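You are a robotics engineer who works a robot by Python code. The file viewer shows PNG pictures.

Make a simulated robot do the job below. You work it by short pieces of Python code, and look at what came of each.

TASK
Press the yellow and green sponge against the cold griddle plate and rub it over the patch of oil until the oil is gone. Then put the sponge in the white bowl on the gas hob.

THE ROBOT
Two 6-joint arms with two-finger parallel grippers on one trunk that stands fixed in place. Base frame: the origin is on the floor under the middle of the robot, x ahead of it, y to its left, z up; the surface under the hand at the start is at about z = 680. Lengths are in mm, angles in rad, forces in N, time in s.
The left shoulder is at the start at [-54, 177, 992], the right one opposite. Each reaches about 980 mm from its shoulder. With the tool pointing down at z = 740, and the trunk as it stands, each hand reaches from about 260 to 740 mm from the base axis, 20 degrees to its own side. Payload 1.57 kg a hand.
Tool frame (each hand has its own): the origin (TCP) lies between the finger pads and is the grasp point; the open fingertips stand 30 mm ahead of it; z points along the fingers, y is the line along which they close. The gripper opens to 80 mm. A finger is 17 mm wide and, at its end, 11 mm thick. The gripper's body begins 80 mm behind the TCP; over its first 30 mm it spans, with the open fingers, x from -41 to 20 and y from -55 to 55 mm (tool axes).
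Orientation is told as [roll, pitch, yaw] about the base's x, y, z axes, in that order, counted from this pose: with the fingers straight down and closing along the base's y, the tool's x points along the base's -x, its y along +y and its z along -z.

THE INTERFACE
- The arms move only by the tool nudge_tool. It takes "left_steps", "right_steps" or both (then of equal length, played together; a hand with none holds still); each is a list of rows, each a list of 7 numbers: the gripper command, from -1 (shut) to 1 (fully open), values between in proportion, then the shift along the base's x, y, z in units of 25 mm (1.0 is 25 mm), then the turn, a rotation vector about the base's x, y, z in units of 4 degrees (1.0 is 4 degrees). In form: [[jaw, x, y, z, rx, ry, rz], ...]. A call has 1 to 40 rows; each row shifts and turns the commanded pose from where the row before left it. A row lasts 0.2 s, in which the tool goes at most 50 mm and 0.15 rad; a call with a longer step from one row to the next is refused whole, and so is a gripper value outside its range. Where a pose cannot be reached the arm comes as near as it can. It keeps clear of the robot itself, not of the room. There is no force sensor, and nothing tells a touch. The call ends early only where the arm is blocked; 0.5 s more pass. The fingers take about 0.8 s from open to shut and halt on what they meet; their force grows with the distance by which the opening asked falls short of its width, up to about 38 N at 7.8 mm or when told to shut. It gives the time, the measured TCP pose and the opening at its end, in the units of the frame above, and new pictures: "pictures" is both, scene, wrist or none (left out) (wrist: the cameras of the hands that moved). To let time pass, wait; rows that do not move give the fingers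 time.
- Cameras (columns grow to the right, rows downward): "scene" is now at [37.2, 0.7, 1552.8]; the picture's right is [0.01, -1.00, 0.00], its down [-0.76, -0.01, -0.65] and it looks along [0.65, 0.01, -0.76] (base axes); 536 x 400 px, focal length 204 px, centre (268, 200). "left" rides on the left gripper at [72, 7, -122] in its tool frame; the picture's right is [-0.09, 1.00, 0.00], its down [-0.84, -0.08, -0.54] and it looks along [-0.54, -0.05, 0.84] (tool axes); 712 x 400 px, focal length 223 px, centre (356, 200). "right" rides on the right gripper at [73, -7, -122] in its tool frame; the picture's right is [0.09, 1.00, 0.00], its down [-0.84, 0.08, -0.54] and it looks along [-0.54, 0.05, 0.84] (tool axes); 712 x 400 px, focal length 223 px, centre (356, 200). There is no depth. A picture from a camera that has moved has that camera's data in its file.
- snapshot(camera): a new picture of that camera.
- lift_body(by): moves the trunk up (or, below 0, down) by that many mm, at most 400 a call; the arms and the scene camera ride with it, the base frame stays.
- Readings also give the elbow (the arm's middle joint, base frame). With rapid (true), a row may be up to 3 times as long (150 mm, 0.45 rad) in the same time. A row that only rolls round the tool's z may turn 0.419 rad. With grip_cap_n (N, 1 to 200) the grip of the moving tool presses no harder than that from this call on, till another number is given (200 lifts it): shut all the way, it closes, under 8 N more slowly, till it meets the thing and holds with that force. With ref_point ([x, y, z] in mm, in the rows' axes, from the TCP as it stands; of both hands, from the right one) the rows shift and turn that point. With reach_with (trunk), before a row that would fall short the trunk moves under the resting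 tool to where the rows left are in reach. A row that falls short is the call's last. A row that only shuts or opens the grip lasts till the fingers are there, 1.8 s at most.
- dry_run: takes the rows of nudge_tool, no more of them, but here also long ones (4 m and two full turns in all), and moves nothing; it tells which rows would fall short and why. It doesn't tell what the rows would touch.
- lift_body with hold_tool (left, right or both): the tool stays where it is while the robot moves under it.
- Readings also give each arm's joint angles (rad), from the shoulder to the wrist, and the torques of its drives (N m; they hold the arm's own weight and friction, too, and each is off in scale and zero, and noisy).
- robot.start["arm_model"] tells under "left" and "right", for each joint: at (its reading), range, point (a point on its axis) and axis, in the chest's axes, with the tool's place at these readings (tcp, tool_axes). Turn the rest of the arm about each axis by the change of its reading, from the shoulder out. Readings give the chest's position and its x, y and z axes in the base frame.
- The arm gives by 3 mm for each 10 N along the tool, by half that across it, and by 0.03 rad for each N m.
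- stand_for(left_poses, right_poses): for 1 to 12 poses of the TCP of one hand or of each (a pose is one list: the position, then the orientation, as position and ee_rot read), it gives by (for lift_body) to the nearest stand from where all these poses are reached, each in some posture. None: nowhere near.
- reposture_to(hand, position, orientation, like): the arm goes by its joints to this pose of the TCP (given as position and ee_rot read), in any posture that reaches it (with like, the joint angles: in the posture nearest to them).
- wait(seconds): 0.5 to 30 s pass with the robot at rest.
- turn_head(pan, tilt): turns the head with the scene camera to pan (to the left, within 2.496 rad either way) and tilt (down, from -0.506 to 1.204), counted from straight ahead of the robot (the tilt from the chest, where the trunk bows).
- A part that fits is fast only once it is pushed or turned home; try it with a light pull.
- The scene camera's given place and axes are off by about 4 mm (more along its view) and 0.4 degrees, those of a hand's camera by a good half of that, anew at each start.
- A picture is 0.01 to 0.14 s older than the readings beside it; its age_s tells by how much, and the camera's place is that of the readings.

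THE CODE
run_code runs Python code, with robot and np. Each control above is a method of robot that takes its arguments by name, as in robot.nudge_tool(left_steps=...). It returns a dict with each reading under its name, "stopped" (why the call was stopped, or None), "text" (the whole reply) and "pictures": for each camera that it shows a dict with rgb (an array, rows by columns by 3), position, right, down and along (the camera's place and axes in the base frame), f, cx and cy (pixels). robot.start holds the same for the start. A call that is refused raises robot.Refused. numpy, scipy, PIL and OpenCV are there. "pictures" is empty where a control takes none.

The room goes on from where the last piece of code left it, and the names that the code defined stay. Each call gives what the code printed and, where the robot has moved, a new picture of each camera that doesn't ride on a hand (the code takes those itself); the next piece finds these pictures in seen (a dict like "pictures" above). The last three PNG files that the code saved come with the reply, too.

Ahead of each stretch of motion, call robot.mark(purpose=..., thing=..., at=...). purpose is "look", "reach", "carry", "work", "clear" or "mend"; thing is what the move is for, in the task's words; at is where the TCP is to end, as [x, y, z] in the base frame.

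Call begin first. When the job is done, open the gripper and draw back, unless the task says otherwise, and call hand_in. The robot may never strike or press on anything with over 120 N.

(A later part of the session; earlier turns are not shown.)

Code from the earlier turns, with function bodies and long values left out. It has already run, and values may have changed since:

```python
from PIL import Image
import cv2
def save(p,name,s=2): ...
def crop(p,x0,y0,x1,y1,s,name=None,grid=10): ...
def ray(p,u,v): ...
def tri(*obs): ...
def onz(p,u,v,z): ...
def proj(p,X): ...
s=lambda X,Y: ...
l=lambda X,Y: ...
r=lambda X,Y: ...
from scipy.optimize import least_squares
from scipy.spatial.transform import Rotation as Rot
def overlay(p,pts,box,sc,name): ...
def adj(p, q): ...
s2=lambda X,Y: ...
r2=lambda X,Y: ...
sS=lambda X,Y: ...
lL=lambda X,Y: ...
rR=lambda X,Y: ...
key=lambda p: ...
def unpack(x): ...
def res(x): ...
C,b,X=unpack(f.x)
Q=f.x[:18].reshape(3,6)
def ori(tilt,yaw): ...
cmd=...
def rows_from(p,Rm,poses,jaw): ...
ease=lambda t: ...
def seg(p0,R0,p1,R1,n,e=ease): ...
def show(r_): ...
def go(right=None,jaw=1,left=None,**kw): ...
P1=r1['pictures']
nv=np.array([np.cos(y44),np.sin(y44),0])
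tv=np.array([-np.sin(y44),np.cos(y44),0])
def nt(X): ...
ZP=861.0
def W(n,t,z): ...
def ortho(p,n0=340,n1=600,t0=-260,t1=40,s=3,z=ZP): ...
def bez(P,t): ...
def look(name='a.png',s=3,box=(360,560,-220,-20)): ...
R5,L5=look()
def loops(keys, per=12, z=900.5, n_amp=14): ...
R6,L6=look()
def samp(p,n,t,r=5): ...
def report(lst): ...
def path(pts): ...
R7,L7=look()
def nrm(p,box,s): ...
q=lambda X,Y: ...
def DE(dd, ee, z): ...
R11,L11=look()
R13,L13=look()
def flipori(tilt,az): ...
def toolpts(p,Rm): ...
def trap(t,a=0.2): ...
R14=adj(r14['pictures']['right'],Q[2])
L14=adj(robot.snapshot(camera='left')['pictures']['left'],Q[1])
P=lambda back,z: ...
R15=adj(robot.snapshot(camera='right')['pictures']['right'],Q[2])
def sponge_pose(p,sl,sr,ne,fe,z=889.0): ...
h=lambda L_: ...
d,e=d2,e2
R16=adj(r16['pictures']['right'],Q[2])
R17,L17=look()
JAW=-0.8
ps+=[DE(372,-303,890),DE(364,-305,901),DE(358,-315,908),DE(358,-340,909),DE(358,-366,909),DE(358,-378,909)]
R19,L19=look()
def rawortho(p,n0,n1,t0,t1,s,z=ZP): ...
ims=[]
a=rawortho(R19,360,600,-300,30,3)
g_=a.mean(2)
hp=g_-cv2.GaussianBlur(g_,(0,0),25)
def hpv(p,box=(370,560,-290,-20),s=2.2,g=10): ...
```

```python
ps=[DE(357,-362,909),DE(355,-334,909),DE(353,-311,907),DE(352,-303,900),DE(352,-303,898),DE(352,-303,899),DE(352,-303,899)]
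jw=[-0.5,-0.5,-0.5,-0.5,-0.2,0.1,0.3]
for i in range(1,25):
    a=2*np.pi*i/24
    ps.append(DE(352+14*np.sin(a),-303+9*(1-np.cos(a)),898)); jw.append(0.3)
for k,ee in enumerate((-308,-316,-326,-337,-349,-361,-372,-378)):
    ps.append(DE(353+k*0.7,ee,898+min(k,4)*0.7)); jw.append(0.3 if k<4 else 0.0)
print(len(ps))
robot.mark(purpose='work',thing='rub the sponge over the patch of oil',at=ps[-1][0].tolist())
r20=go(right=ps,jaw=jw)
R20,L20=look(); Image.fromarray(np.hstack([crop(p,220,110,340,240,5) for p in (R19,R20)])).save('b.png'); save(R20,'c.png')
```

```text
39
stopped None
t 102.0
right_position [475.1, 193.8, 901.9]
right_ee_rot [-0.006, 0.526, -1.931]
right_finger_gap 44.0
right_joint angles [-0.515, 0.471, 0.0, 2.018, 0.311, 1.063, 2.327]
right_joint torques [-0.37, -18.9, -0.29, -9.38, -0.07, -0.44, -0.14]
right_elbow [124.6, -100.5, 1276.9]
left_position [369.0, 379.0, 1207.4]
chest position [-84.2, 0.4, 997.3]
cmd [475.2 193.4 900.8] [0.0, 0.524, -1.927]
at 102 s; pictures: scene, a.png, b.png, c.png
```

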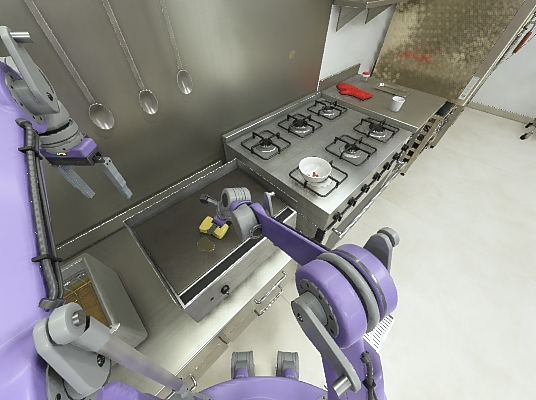

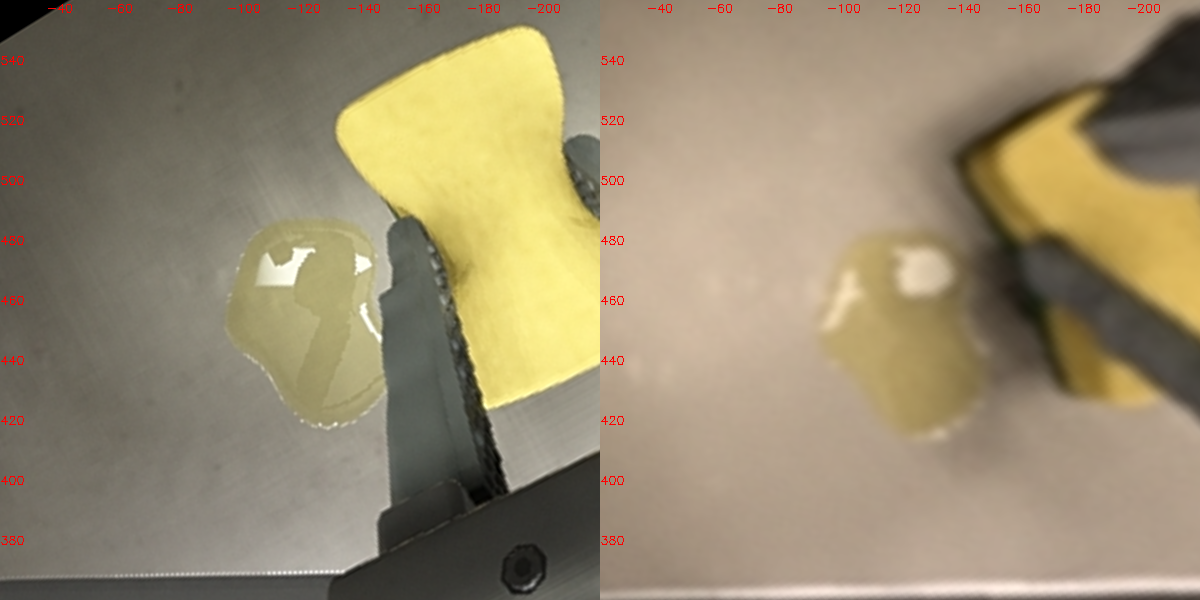

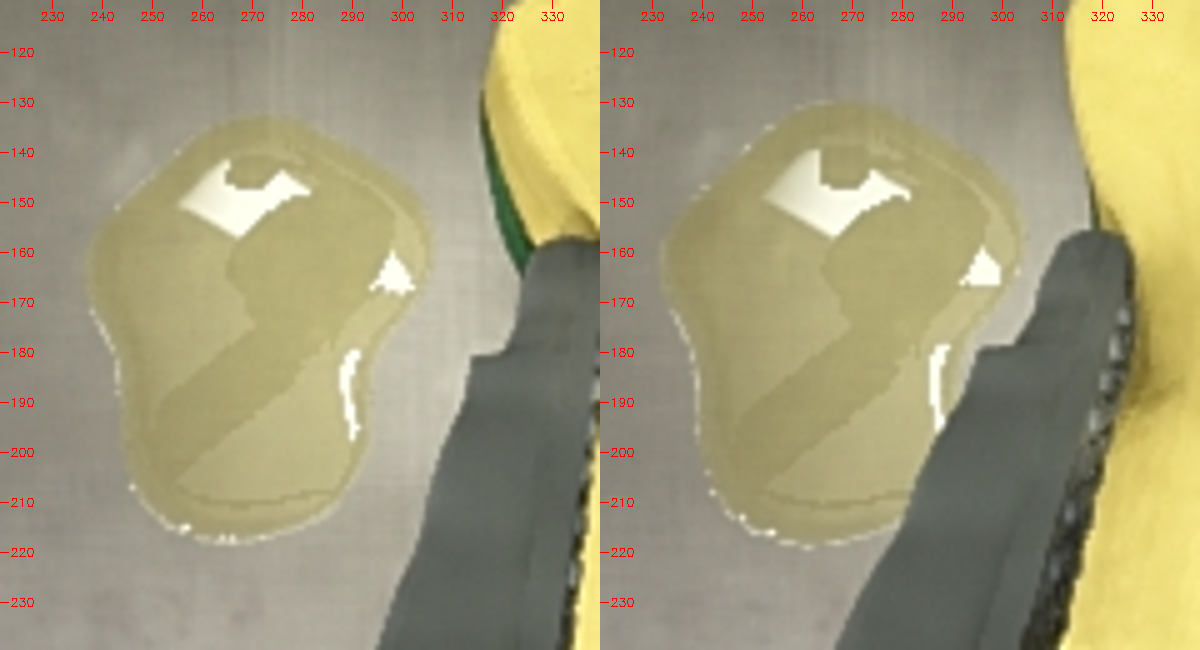

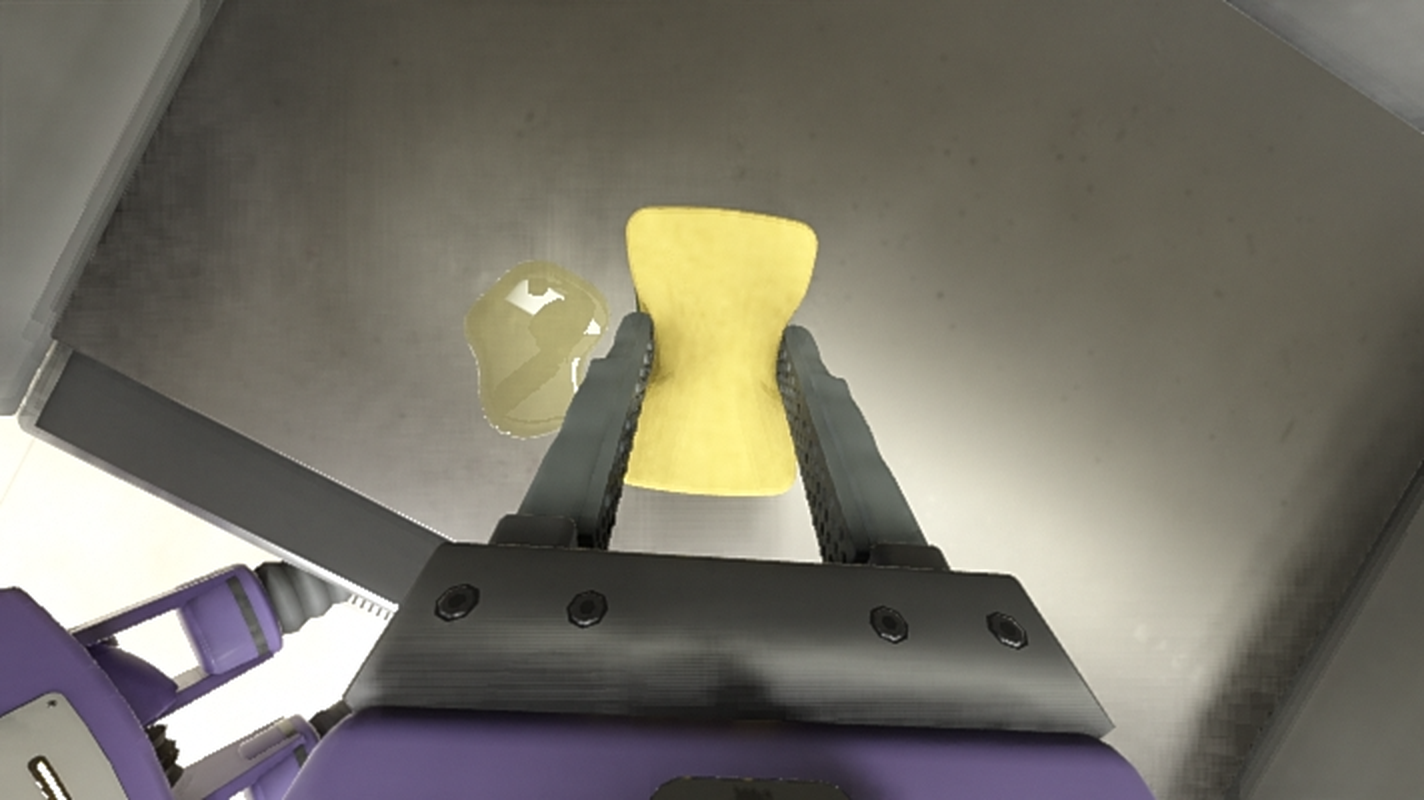

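```python
tc=np.array(r20['right_position'])
far=nt(onz(R20,360,104,890));near=nt(onz(R20,355,247,890));print('sponge centre from TCP',((far+near)/2-nt(tc))@d,((far+near)/2-nt(tc))@e,np.linalg.norm(far-near))
JAW=0.0
azb=14; ub=np.array([np.cos(np.radians(azb)),np.sin(np.radians(azb)),0])
Rbw=flipori(32,azb); H=np.array([723,-208,1038.])-12*ub
p0,Ra=cmd['right']; rv=(Rbw*Ra.inv()).as_rotvec(); n=17
ctrl=[p0,p0+[0,0,110],np.array([590,20,1060.]),np.array([660,-120,1055.]),H]
ps=[(bez(ctrl,trap(i/n,0.3)),Rot.from_rotvec(rv*ease(i/n))*Ra) for i in range(1,n+1)]
print(np.array([p for p,_ in ps]).T,[round(float(np.linalg.norm(b[0]-a[0]))) for a,b in zip(ps[:-1],ps[1:])])
print(robot.dry_run(right_steps=rows_from(p0,Ra,ps+[(H-[0,0,70],flipori(30,azb))],JAW))['text'])
```

```text
sponge centre from TCP 10.127242558649108 -1.1230320199558501 97.28253864353547
[[ 475.3  475.9  478.8  485.8  499.2  518.9  541.8  566.5  591.9  617.1  641.2  663.7  682.2  695.5  704.5  709.7  711.4]
 [ 193.3  192.3  188.   177.1  156.1  124.7   87.4   46.2    3.   -40.8  -83.6 -124.4 -158.1 -182.4 -198.6 -207.9 -210.9]
 [ 904.4  914.9  931.4  952.5  976.2  998.6 1016.4 1029.9 1039.4 1045.2 1047.8 1047.5 1045.3 1042.6 1040.2 1038.6 1038. ]] [11, 17, 25, 34, 43, 47, 50, 51, 51, 49, 47, 38, 28, 19, 11, 4]
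every row is in reach
at 102 s; pictures: scene
```

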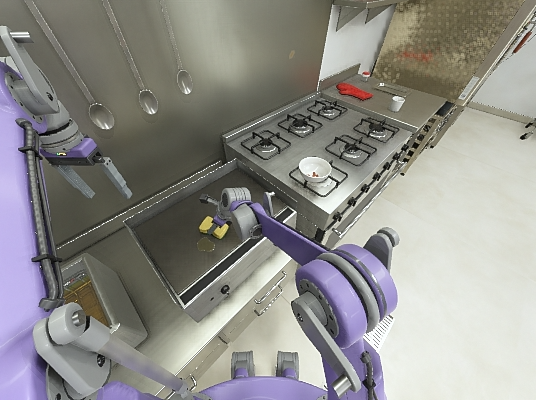

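```python
n=19
ps=[(bez(ctrl,trap(i/n,0.3)),Rot.from_rotvec(rv*ease(i/n))*Ra) for i in range(1,n+1)]
robot.mark(purpose='carry',thing='yellow and green sponge to the white bowl',at=(H-[0,0,68]).tolist())
r21=go(right=ps,jaw=JAW,pictures='both')
R21=adj(robot.snapshot(camera='right')['pictures']['right'],Q[2]); save(R21,'a.png')
L21=adj(robot.snapshot(camera='left')['pictures']['left'],Q[1]); save(L21,'b.png')
```

```text
stopped None
t 106.1
right_position [712.5, -210.1, 1039.0]
right_ee_rot [-0.002, 0.559, -2.903]
right_finger_gap 40.5
right_joint angles [0.099, 0.632, 0.0, 1.424, 0.241, 0.909, 2.71]
right_joint torques [-0.34, -23.17, -0.42, -11.93, 0.07, -0.8, -0.05]
right_elbow [186.0, -196.3, 1238.7]
left_position [369.3, 378.9, 1207.3]
chest position [-83.9, 0.3, 997.4]
cmd [ 711.4 -210.9 1038. ] [0.0, 0.559, -2.897]
at 106 s; pictures: scene, a.png, b.png
```

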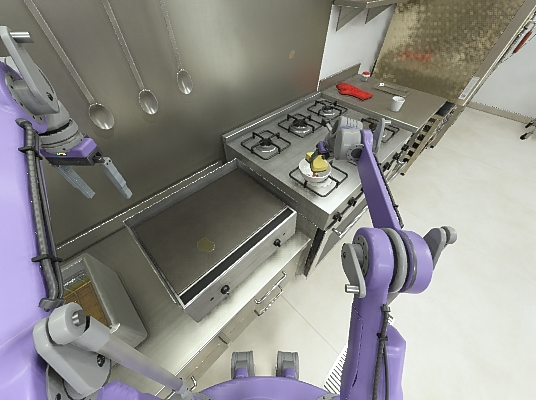

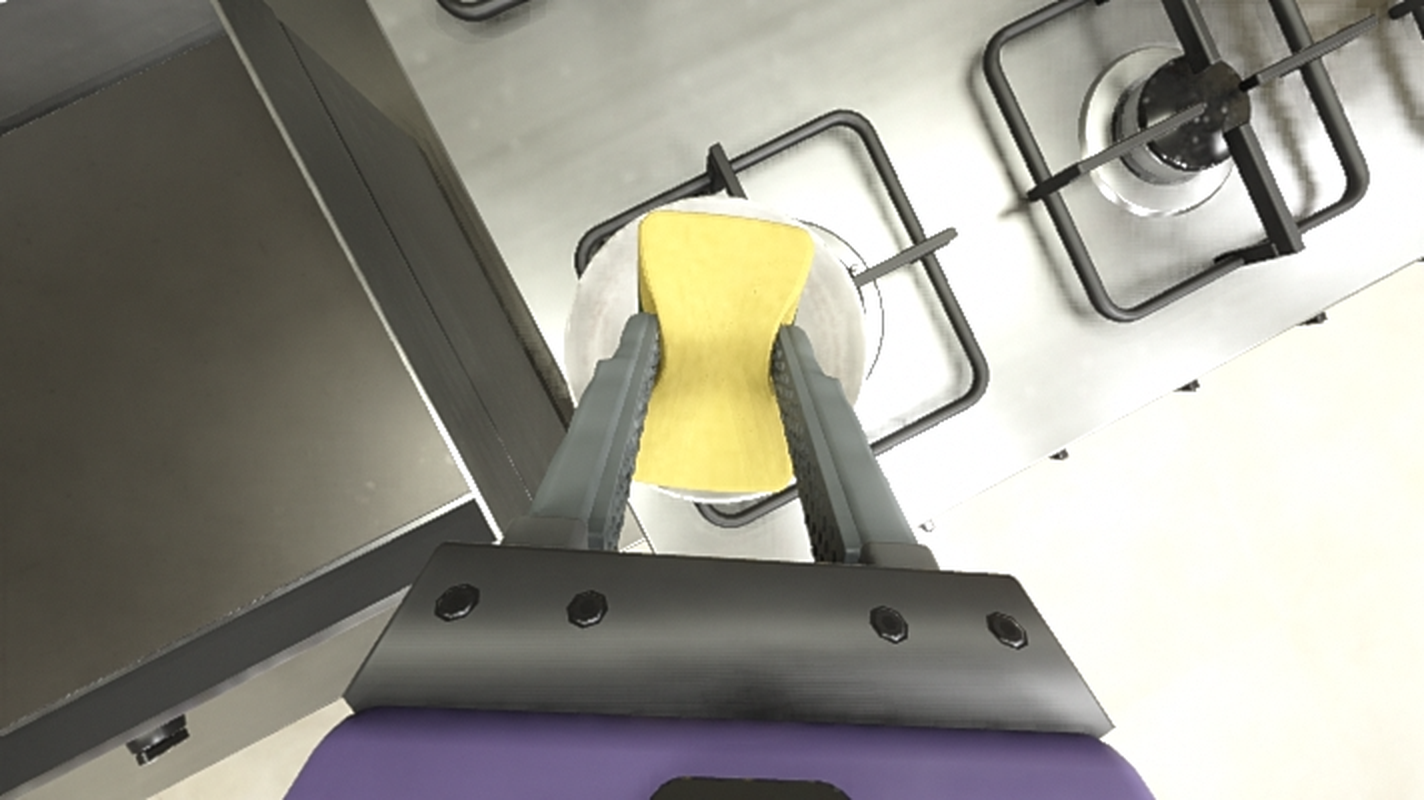

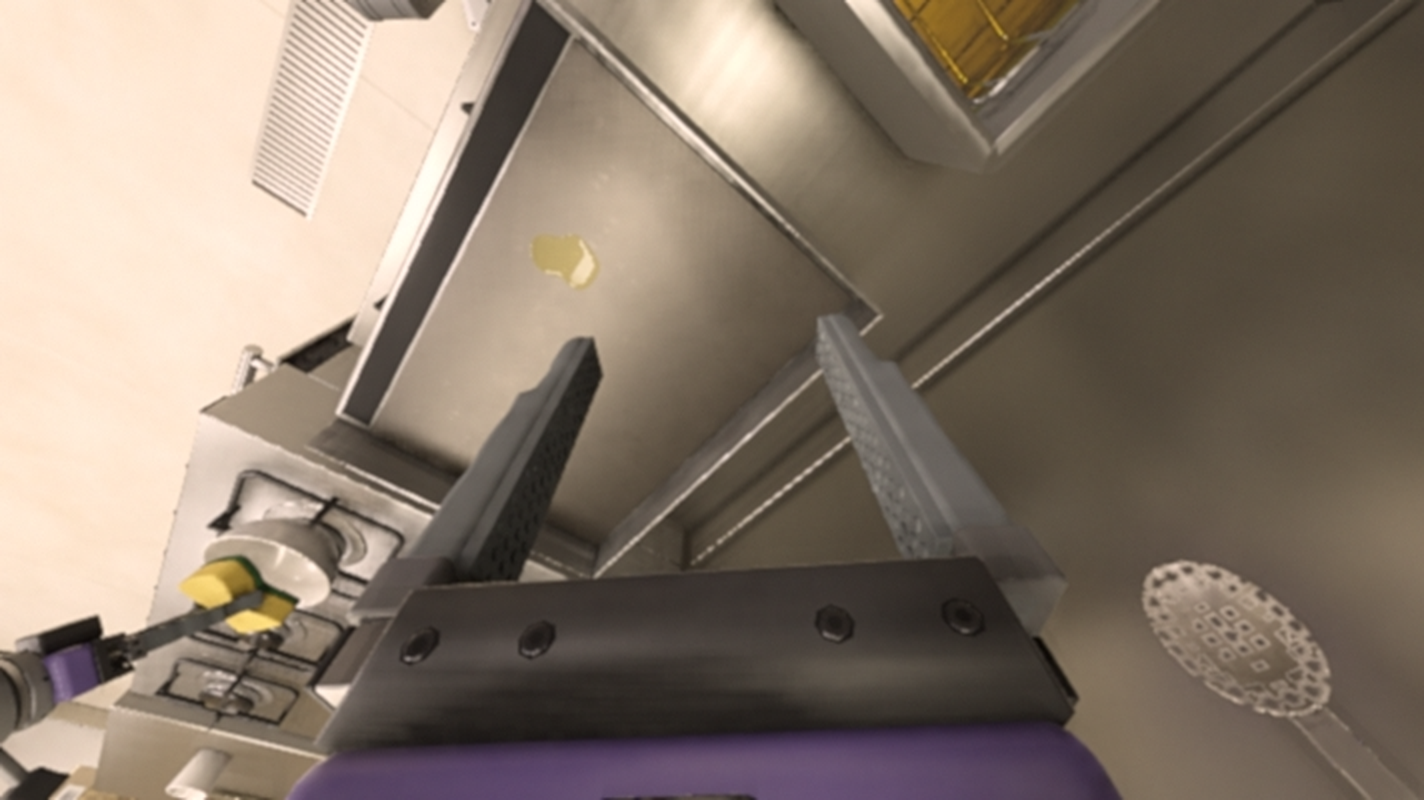

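```python
crop(R21,265,55,505,275,5,'a.png')
crop(L21,80,225,200,325,10,'b.png')
S21=adj(robot.snapshot(camera='scene')['pictures']['scene'],Q[0]); crop(S21,285,135,355,205,12,'c.png')
```

```text
at 106 s; pictures: a.png, b.png, c.png
```

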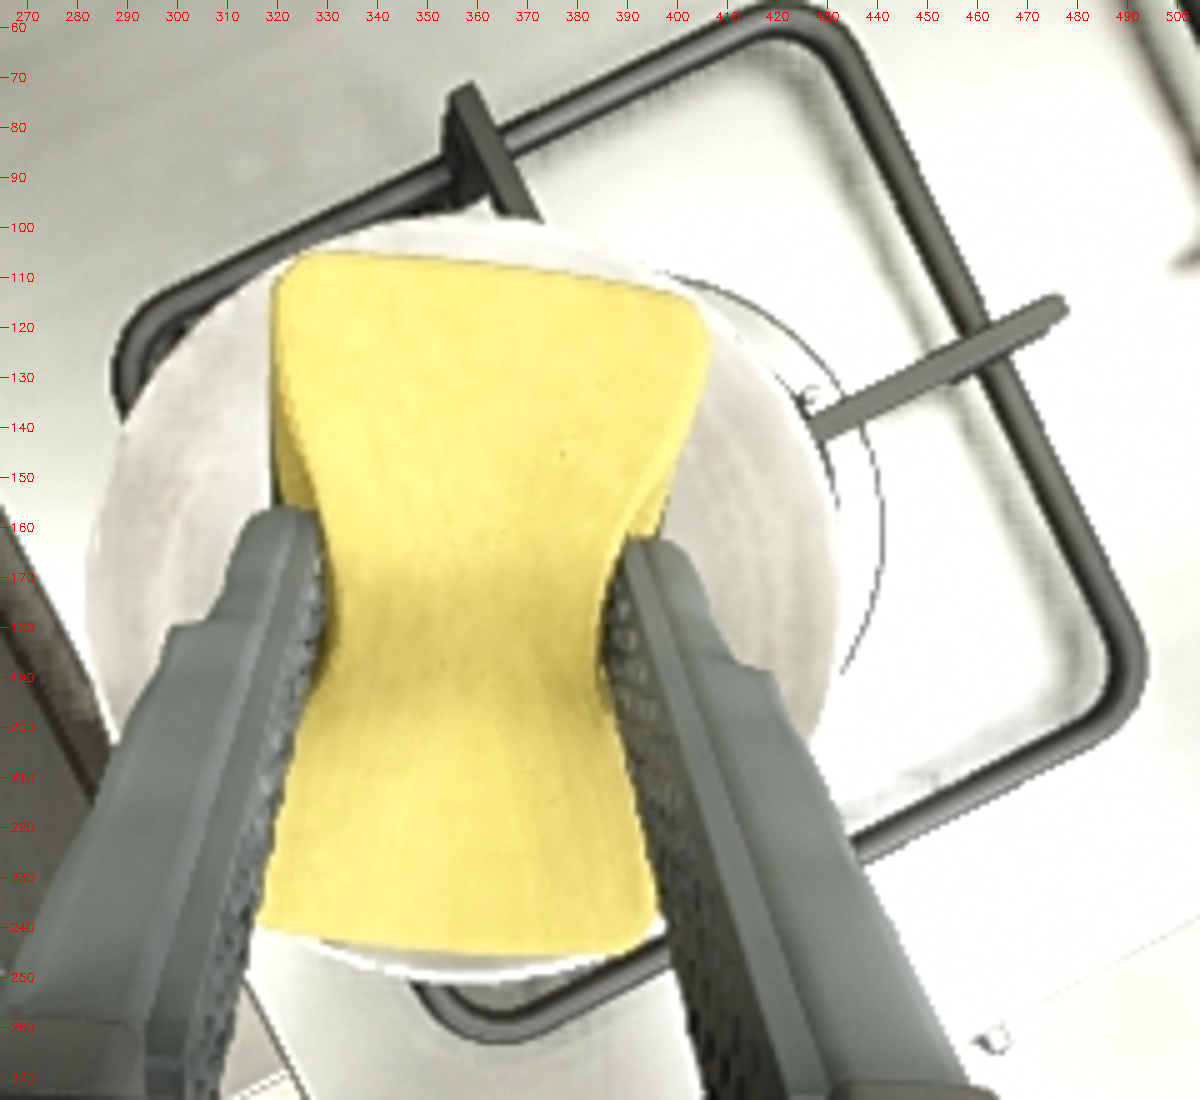

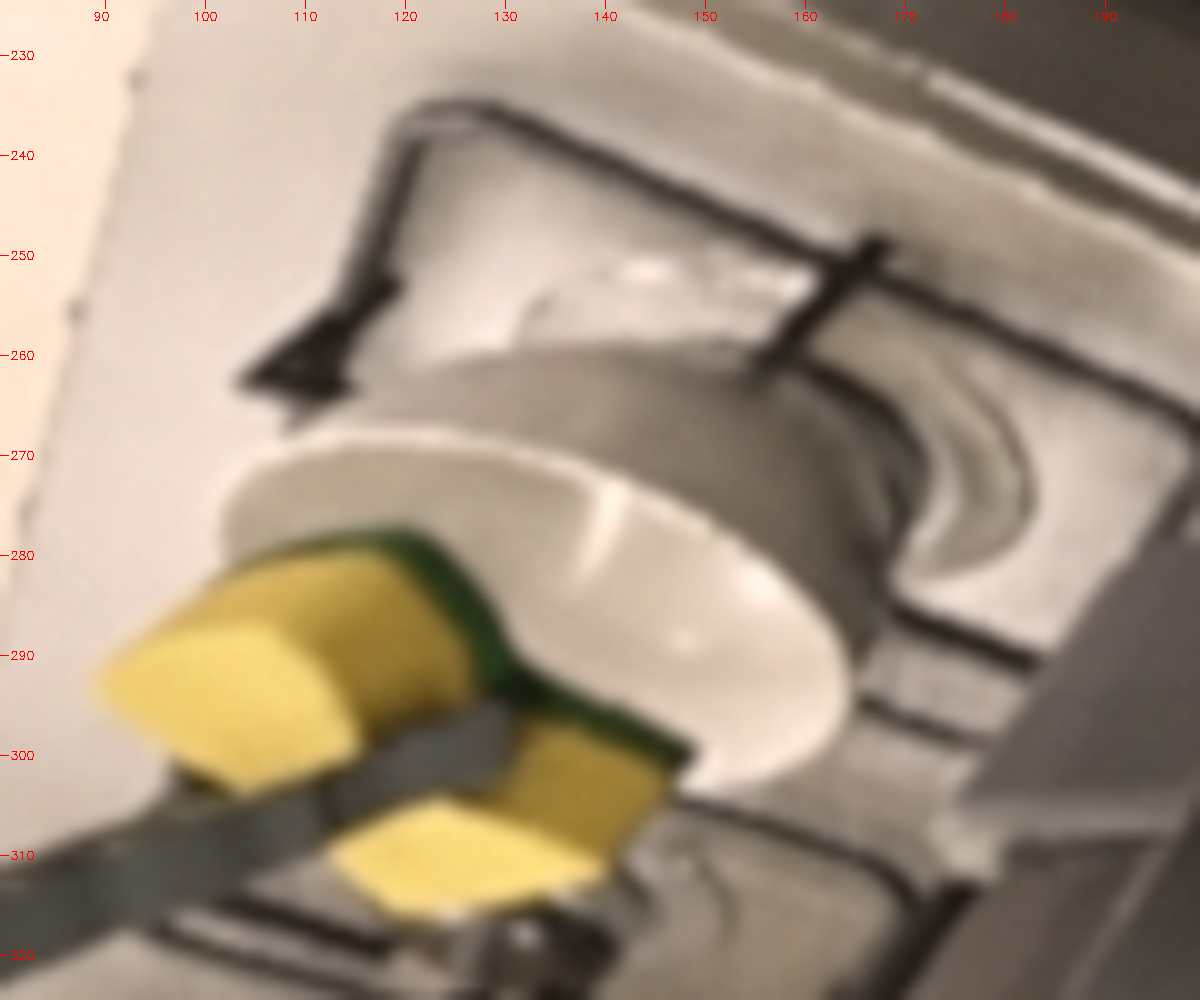

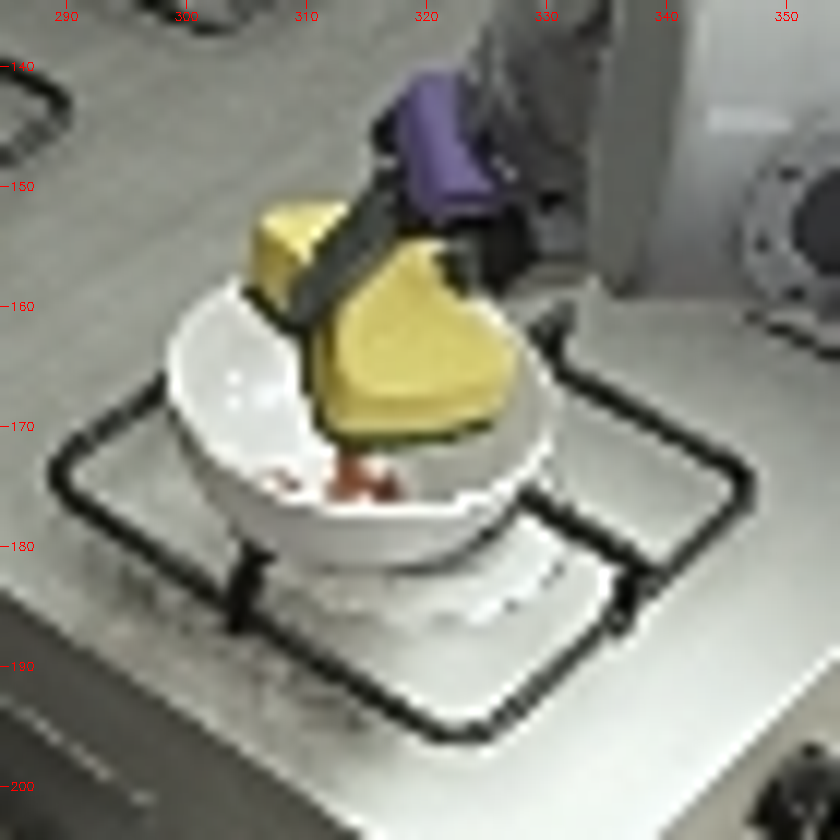

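```python
a_=lambda X,Y:(R21,265+X/5,55+Y/5); b_=lambda X,Y:(L21,80+X/10,225+Y/10); c_=lambda X,Y:(S21,285+X/12,135+Y/12)
rim=[a_(*p) for p in [(123,420),(180,342),(250,282),(380,222),(450,211),(545,223),(680,278),(820,440),(838,510),(112,742),(360,968),(480,983),(600,965)]]+\
    [b_(*p) for p in [(215,540),(260,455),(400,422),(560,448),(700,510),(810,600),(853,680),(820,755),(730,793)]]+\
    [c_(*p) for p in [(168,360),(190,315),(235,285),(185,430),(270,495),(380,517),(480,503),(550,440)]]
f=least_squares(lambda q:[np.linalg.norm(onz(*p,q[2])[:2]-q[:2])-q[3] for p in rim],[720,-200,975,70]);print('rim',f.x,f.fun); bw=f.x
print('arm top right',tri(a_(1060,303),c_(563,312)))
print('grate corners',tri(a_(820,15),c_(555,360)),tri(a_(1135,690),c_(748,478)),tri(a_(490,1030),c_(465,735),b_(430,110)),tri(a_(125,335),c_(55,470)))
print('front arm',tri(b_(240,382),c_(655,580)))
print('stain',tri((C['S'],*sS(1075,195)[1:]),(C['R'],*rR(182,660)[1:])))
sc=np.mean([onz(*a_(*p),1027) for p in [(275,250),(715,298),(250,930),(665,960)]],0);print('sponge centre',sc)
# outer profile from the left camera: largest radius at each height that stays inside the silhouette
sil=[b_(*p) for p in [(400,380),(500,355),(600,343),(700,345),(800,380),(870,450),(895,540),(885,610)]]
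for z in (925,930,940,950,960): print(z,np.array([np.linalg.norm(onz(*p,z)[:2]-bw[:2]) for p in sil]))
```

```text
rim [ 730.3 -211.1  971.7   71.9] [ 1.3  1.   0.9  1.5  1.8  1.1  1.2  1.1 -0.2 -0.3 -1.1 -1.4 -0.4  0.8  0.1  2.   2.3  0.1 -2.9 -3.3 -2.6  1.7 -0.5 -1.4 -2.9  1.5  2.1  0.  -0.7
 -2.9]
arm top right (array([ 856.2, -327.4,  905.3]), [2.5, 2.5])
grate corners (array([ 884.9, -290.2,  886.4]), [47.8, 47.8]) (array([ 773.8, -388.9,  887.8]), [1.8, 1.8]) (array([ 632.8, -251.6,  887.4]), [1.8, 2.6, 2.7]) (array([ 777. , -107.5,  886.4]), [1.5, 1.5])
front arm (array([ 692.5, -324.6,  913.7]), [3.4, 3.4])
stain (array([ 686.2, -204.6,  964.9]), [3.5, 3.5])
sponge centre [ 724.2 -209.8 1027. ]
925 [69.6 53.3 49.3 54.5 56.7 50.8 49.3 63.6]
930 [66.5 54.7 55.1 62.4 65.2 58.2 51.6 60.4]
940 [64.1 61.8 68.7 78.7 82.2 73.8 60.1 58.2]
950 [67.2 72.8 83.8 95.4 99.2 90.1 72.3 62. ]
960 [ 75.2  86.3  99.7 112.1 116.2 106.7  86.6  70.9]
at 106 s; pictures: none, as the robot has not moved
```

```python
T=cmd['right'][0]+np.array([bw[0]-sc[0],bw[1]-sc[1],0]); T[2]=981; Rt=flipori(31,azb)
p0,Ra=cmd['right']; rv=(Rt*Ra.inv()).as_rotvec(); n=7
ps=[(bez([p0,np.array([T[0],T[1],1020.]),np.array([T[0],T[1],995.]),T],ease(i/n)),Rot.from_rotvec(rv*i/n)*Ra) for i in range(1,n+1)]
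ps+=[ps[-1]]*3; jw=[JAW]*n+[0.3,0.6,0.88]
print(robot.dry_run(right_steps=rows_from(p0,Ra,ps,jw))['text'])
robot.mark(purpose='carry',thing='yellow and green sponge into the white bowl',at=T.tolist())
r22=go(right=ps,jaw=jw,pictures='both')
R22=adj(robot.snapshot(camera='right')['pictures']['right'],Q[2]); save(R22,'a.png')
L22=adj(robot.snapshot(camera='left')['pictures']['left'],Q[1]); crop(L22,80,225,200,325,10,'b.png')
```

```text
every row is in reach
stopped None
t 108.4
right_position [718.1, -211.4, 981.1]
right_ee_rot [0.004, 0.545, -2.898]
right_finger_gap 74.8
right_joint angles [0.096, 0.681, 0.0, 1.559, 0.225, 0.922, 2.717]
right_joint torques [0.14, -23.37, -0.41, -12.15, 0.16, -0.64, -0.08]
right_elbow [194.3, -198.0, 1226.9]
left_position [369.4, 379.0, 1207.3]
chest position [-83.9, 0.4, 997.3]
cmd [ 717.4 -212.2  981. ] [0.0, 0.541, -2.897]
at 108 s; pictures: scene, a.png, b.png
```

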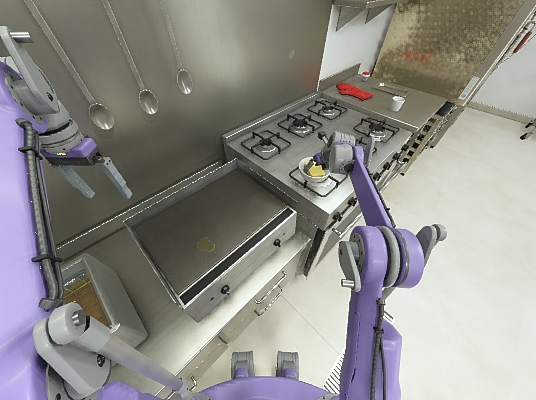

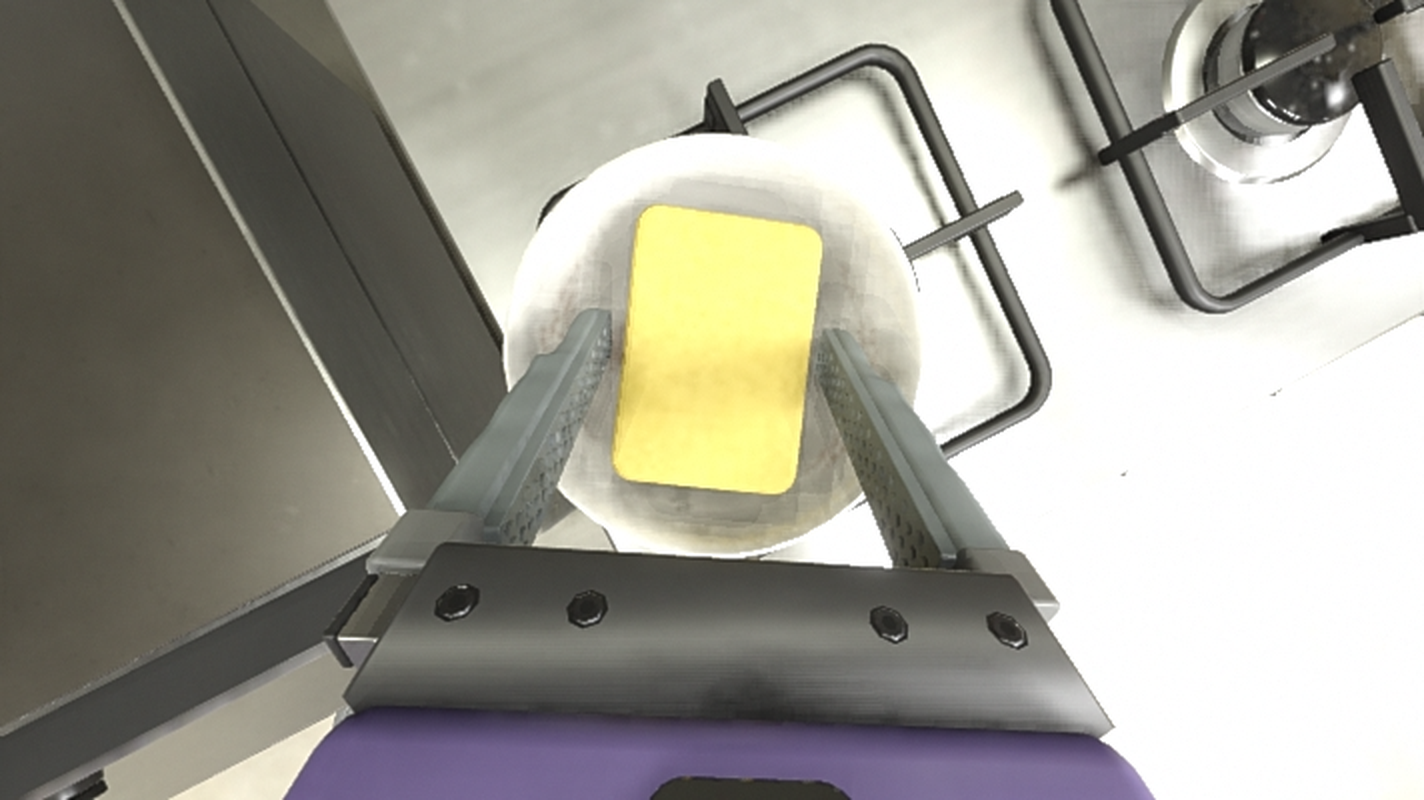

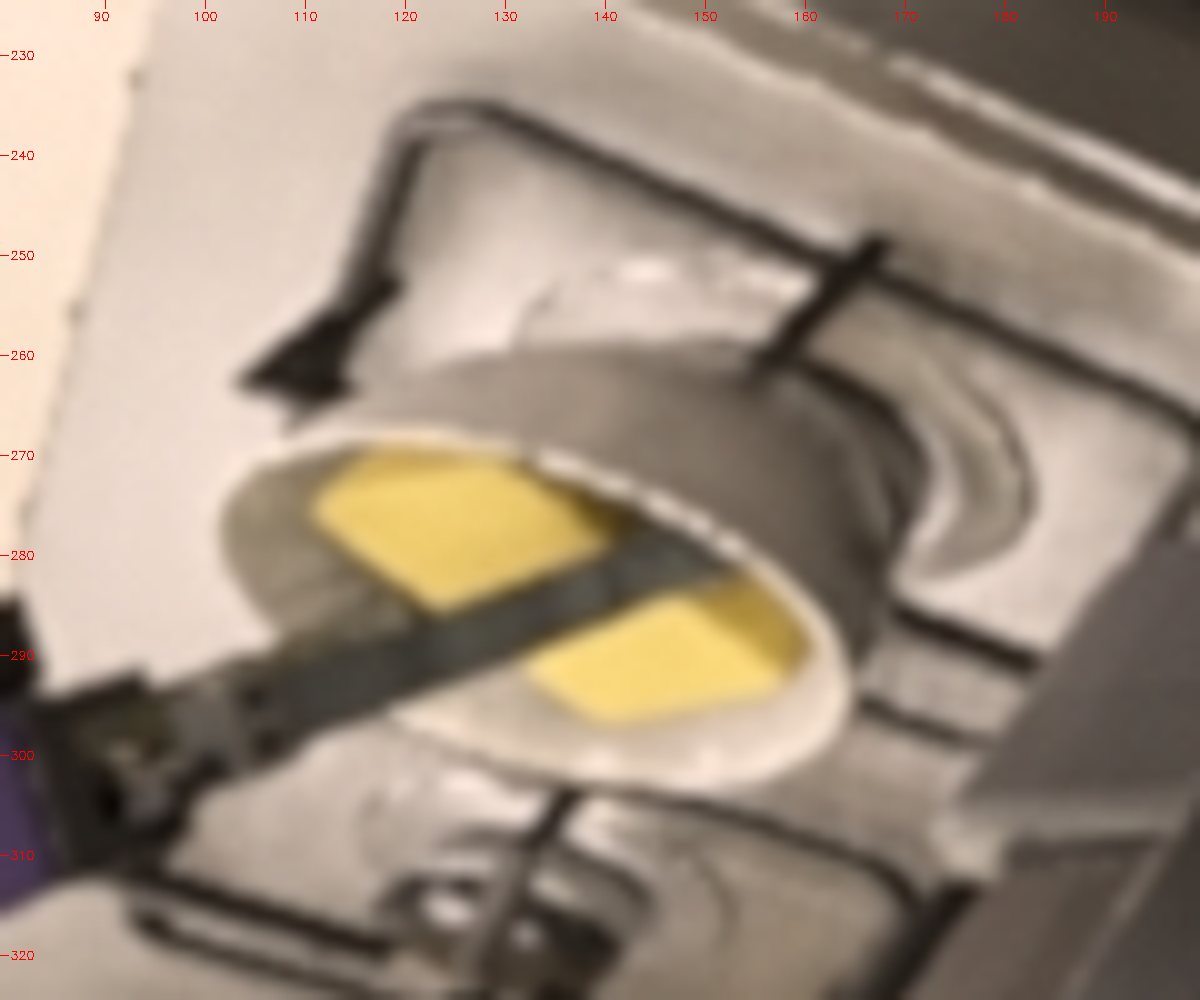

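```python
p0,Ra=cmd['right']; E=p0-105*ub+np.array([0,0,115.]); n=8
ps=[(bez([p0,p0-15*ub+np.array([0,0,70.]),E],ease(i/n)),Ra) for i in range(1,n+1)]
jw=[0.88]*3+[1]*5
print(robot.dry_run(right_steps=rows_from(p0,Ra,ps,jw))['text'])
robot.mark(purpose='clear',thing='yellow and green sponge in the white bowl',at=E.tolist())
r23=go(right=ps,jaw=jw,pictures='both')
R23=adj(robot.snapshot(camera='right')['pictures']['right'],Q[2]); save(R23,'a.png')
L23=adj(robot.snapshot(camera='left')['pictures']['left'],Q[1]); save(L23,'b.png')
crop(robot.snapshot(camera='scene')['pictures']['scene'],120,120,380,330,5,'c.png',grid=0)
```

```text
every row is in reach
stopped None
t 110.4
right_position [614.5, -236.5, 1095.3]
right_ee_rot [0.004, 0.545, -2.898]
right_finger_gap 80.1
right_joint angles [0.168, 0.309, 0.0, 1.443, 0.276, 0.939, 2.632]
right_joint torques [0.13, -17.75, -0.28, -12.04, 0.17, -0.55, -0.06]
right_elbow [92.7, -196.7, 1303.0]
left_position [369.3, 379.0, 1207.3]
chest position [-83.9, 0.4, 997.3]
cmd [ 615.5 -237.6 1096. ] [0.0, 0.541, -2.897]
at 110 s; pictures: scene, a.png, b.png, c.png
```

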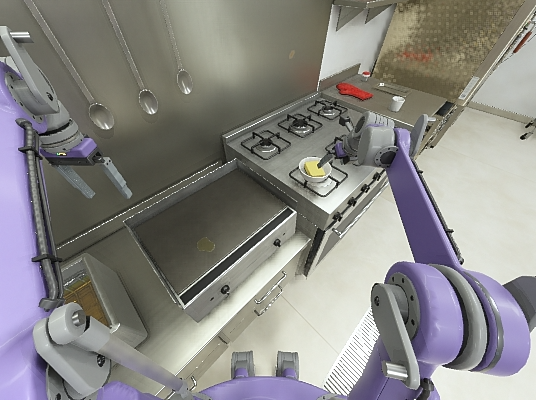

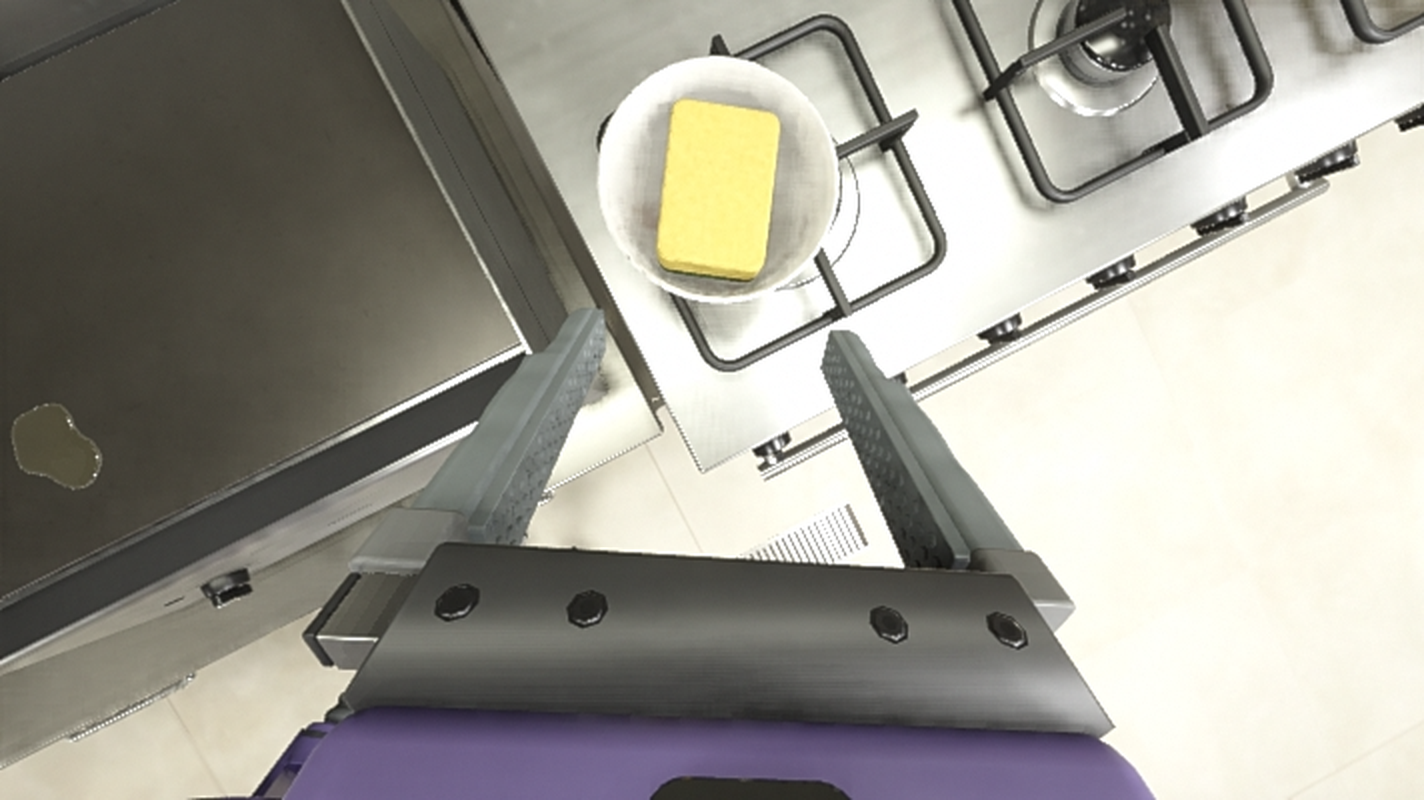

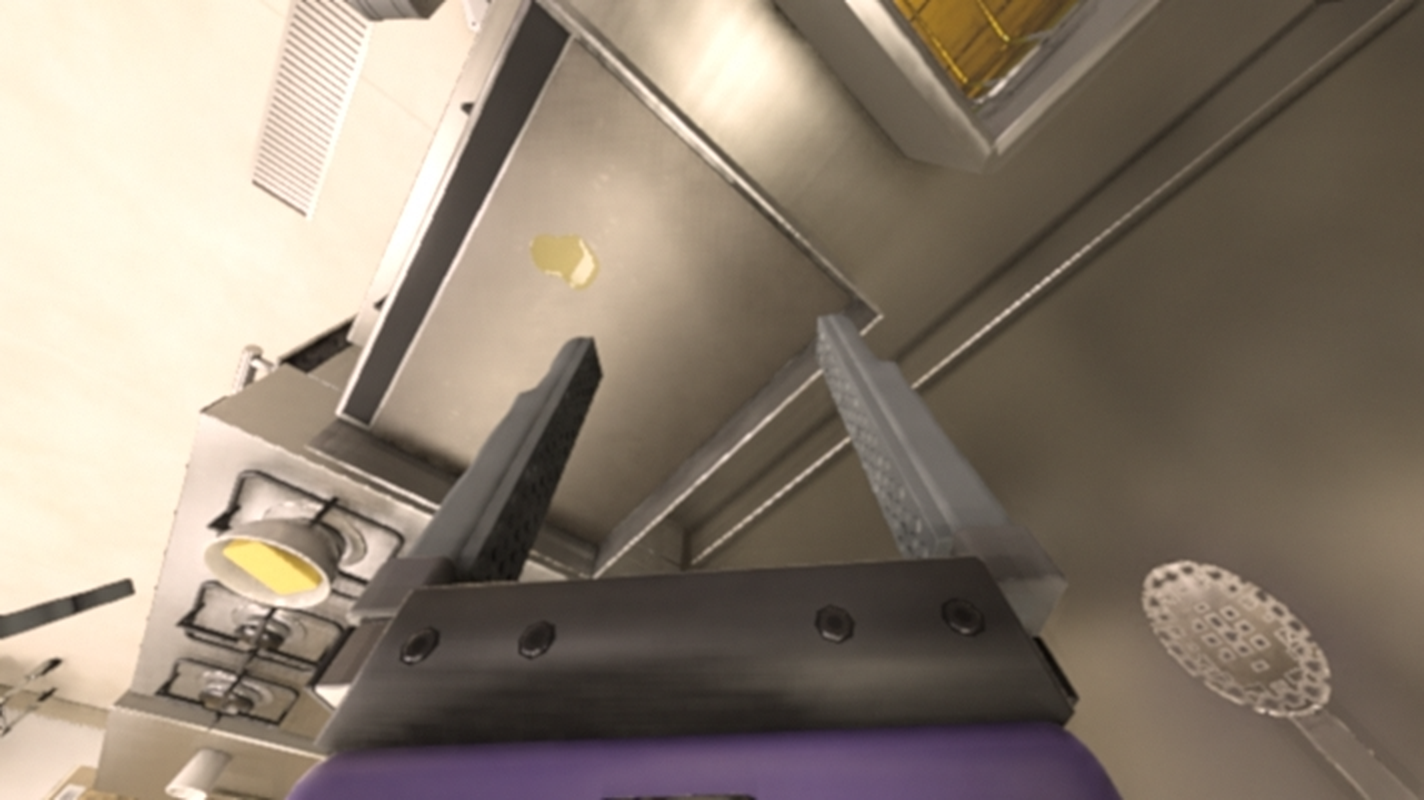

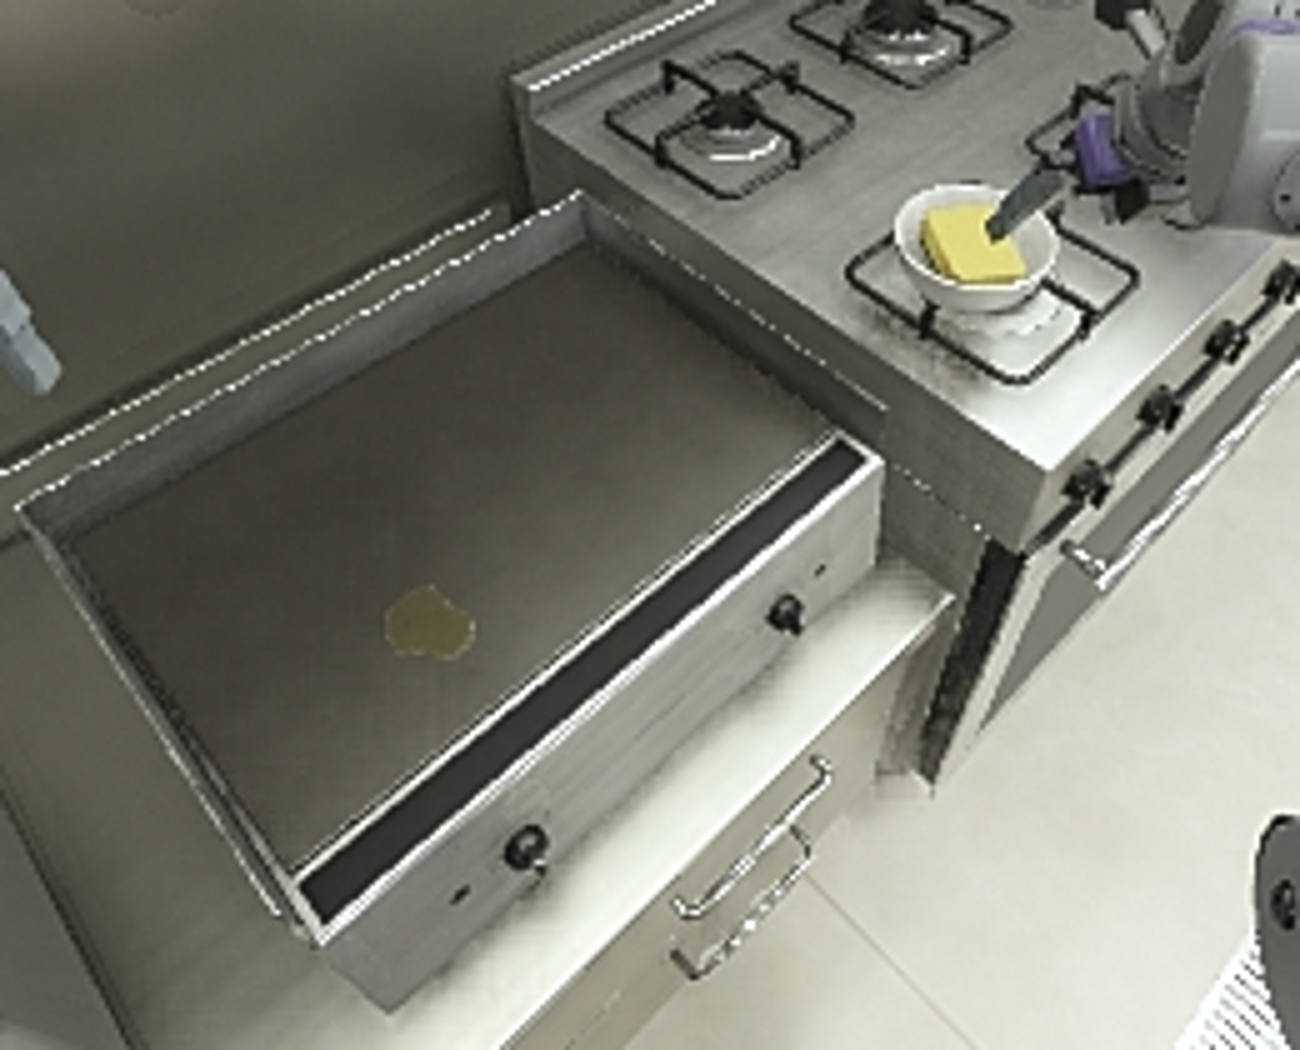

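Request:
hand_in()

```text
Handed in.
```

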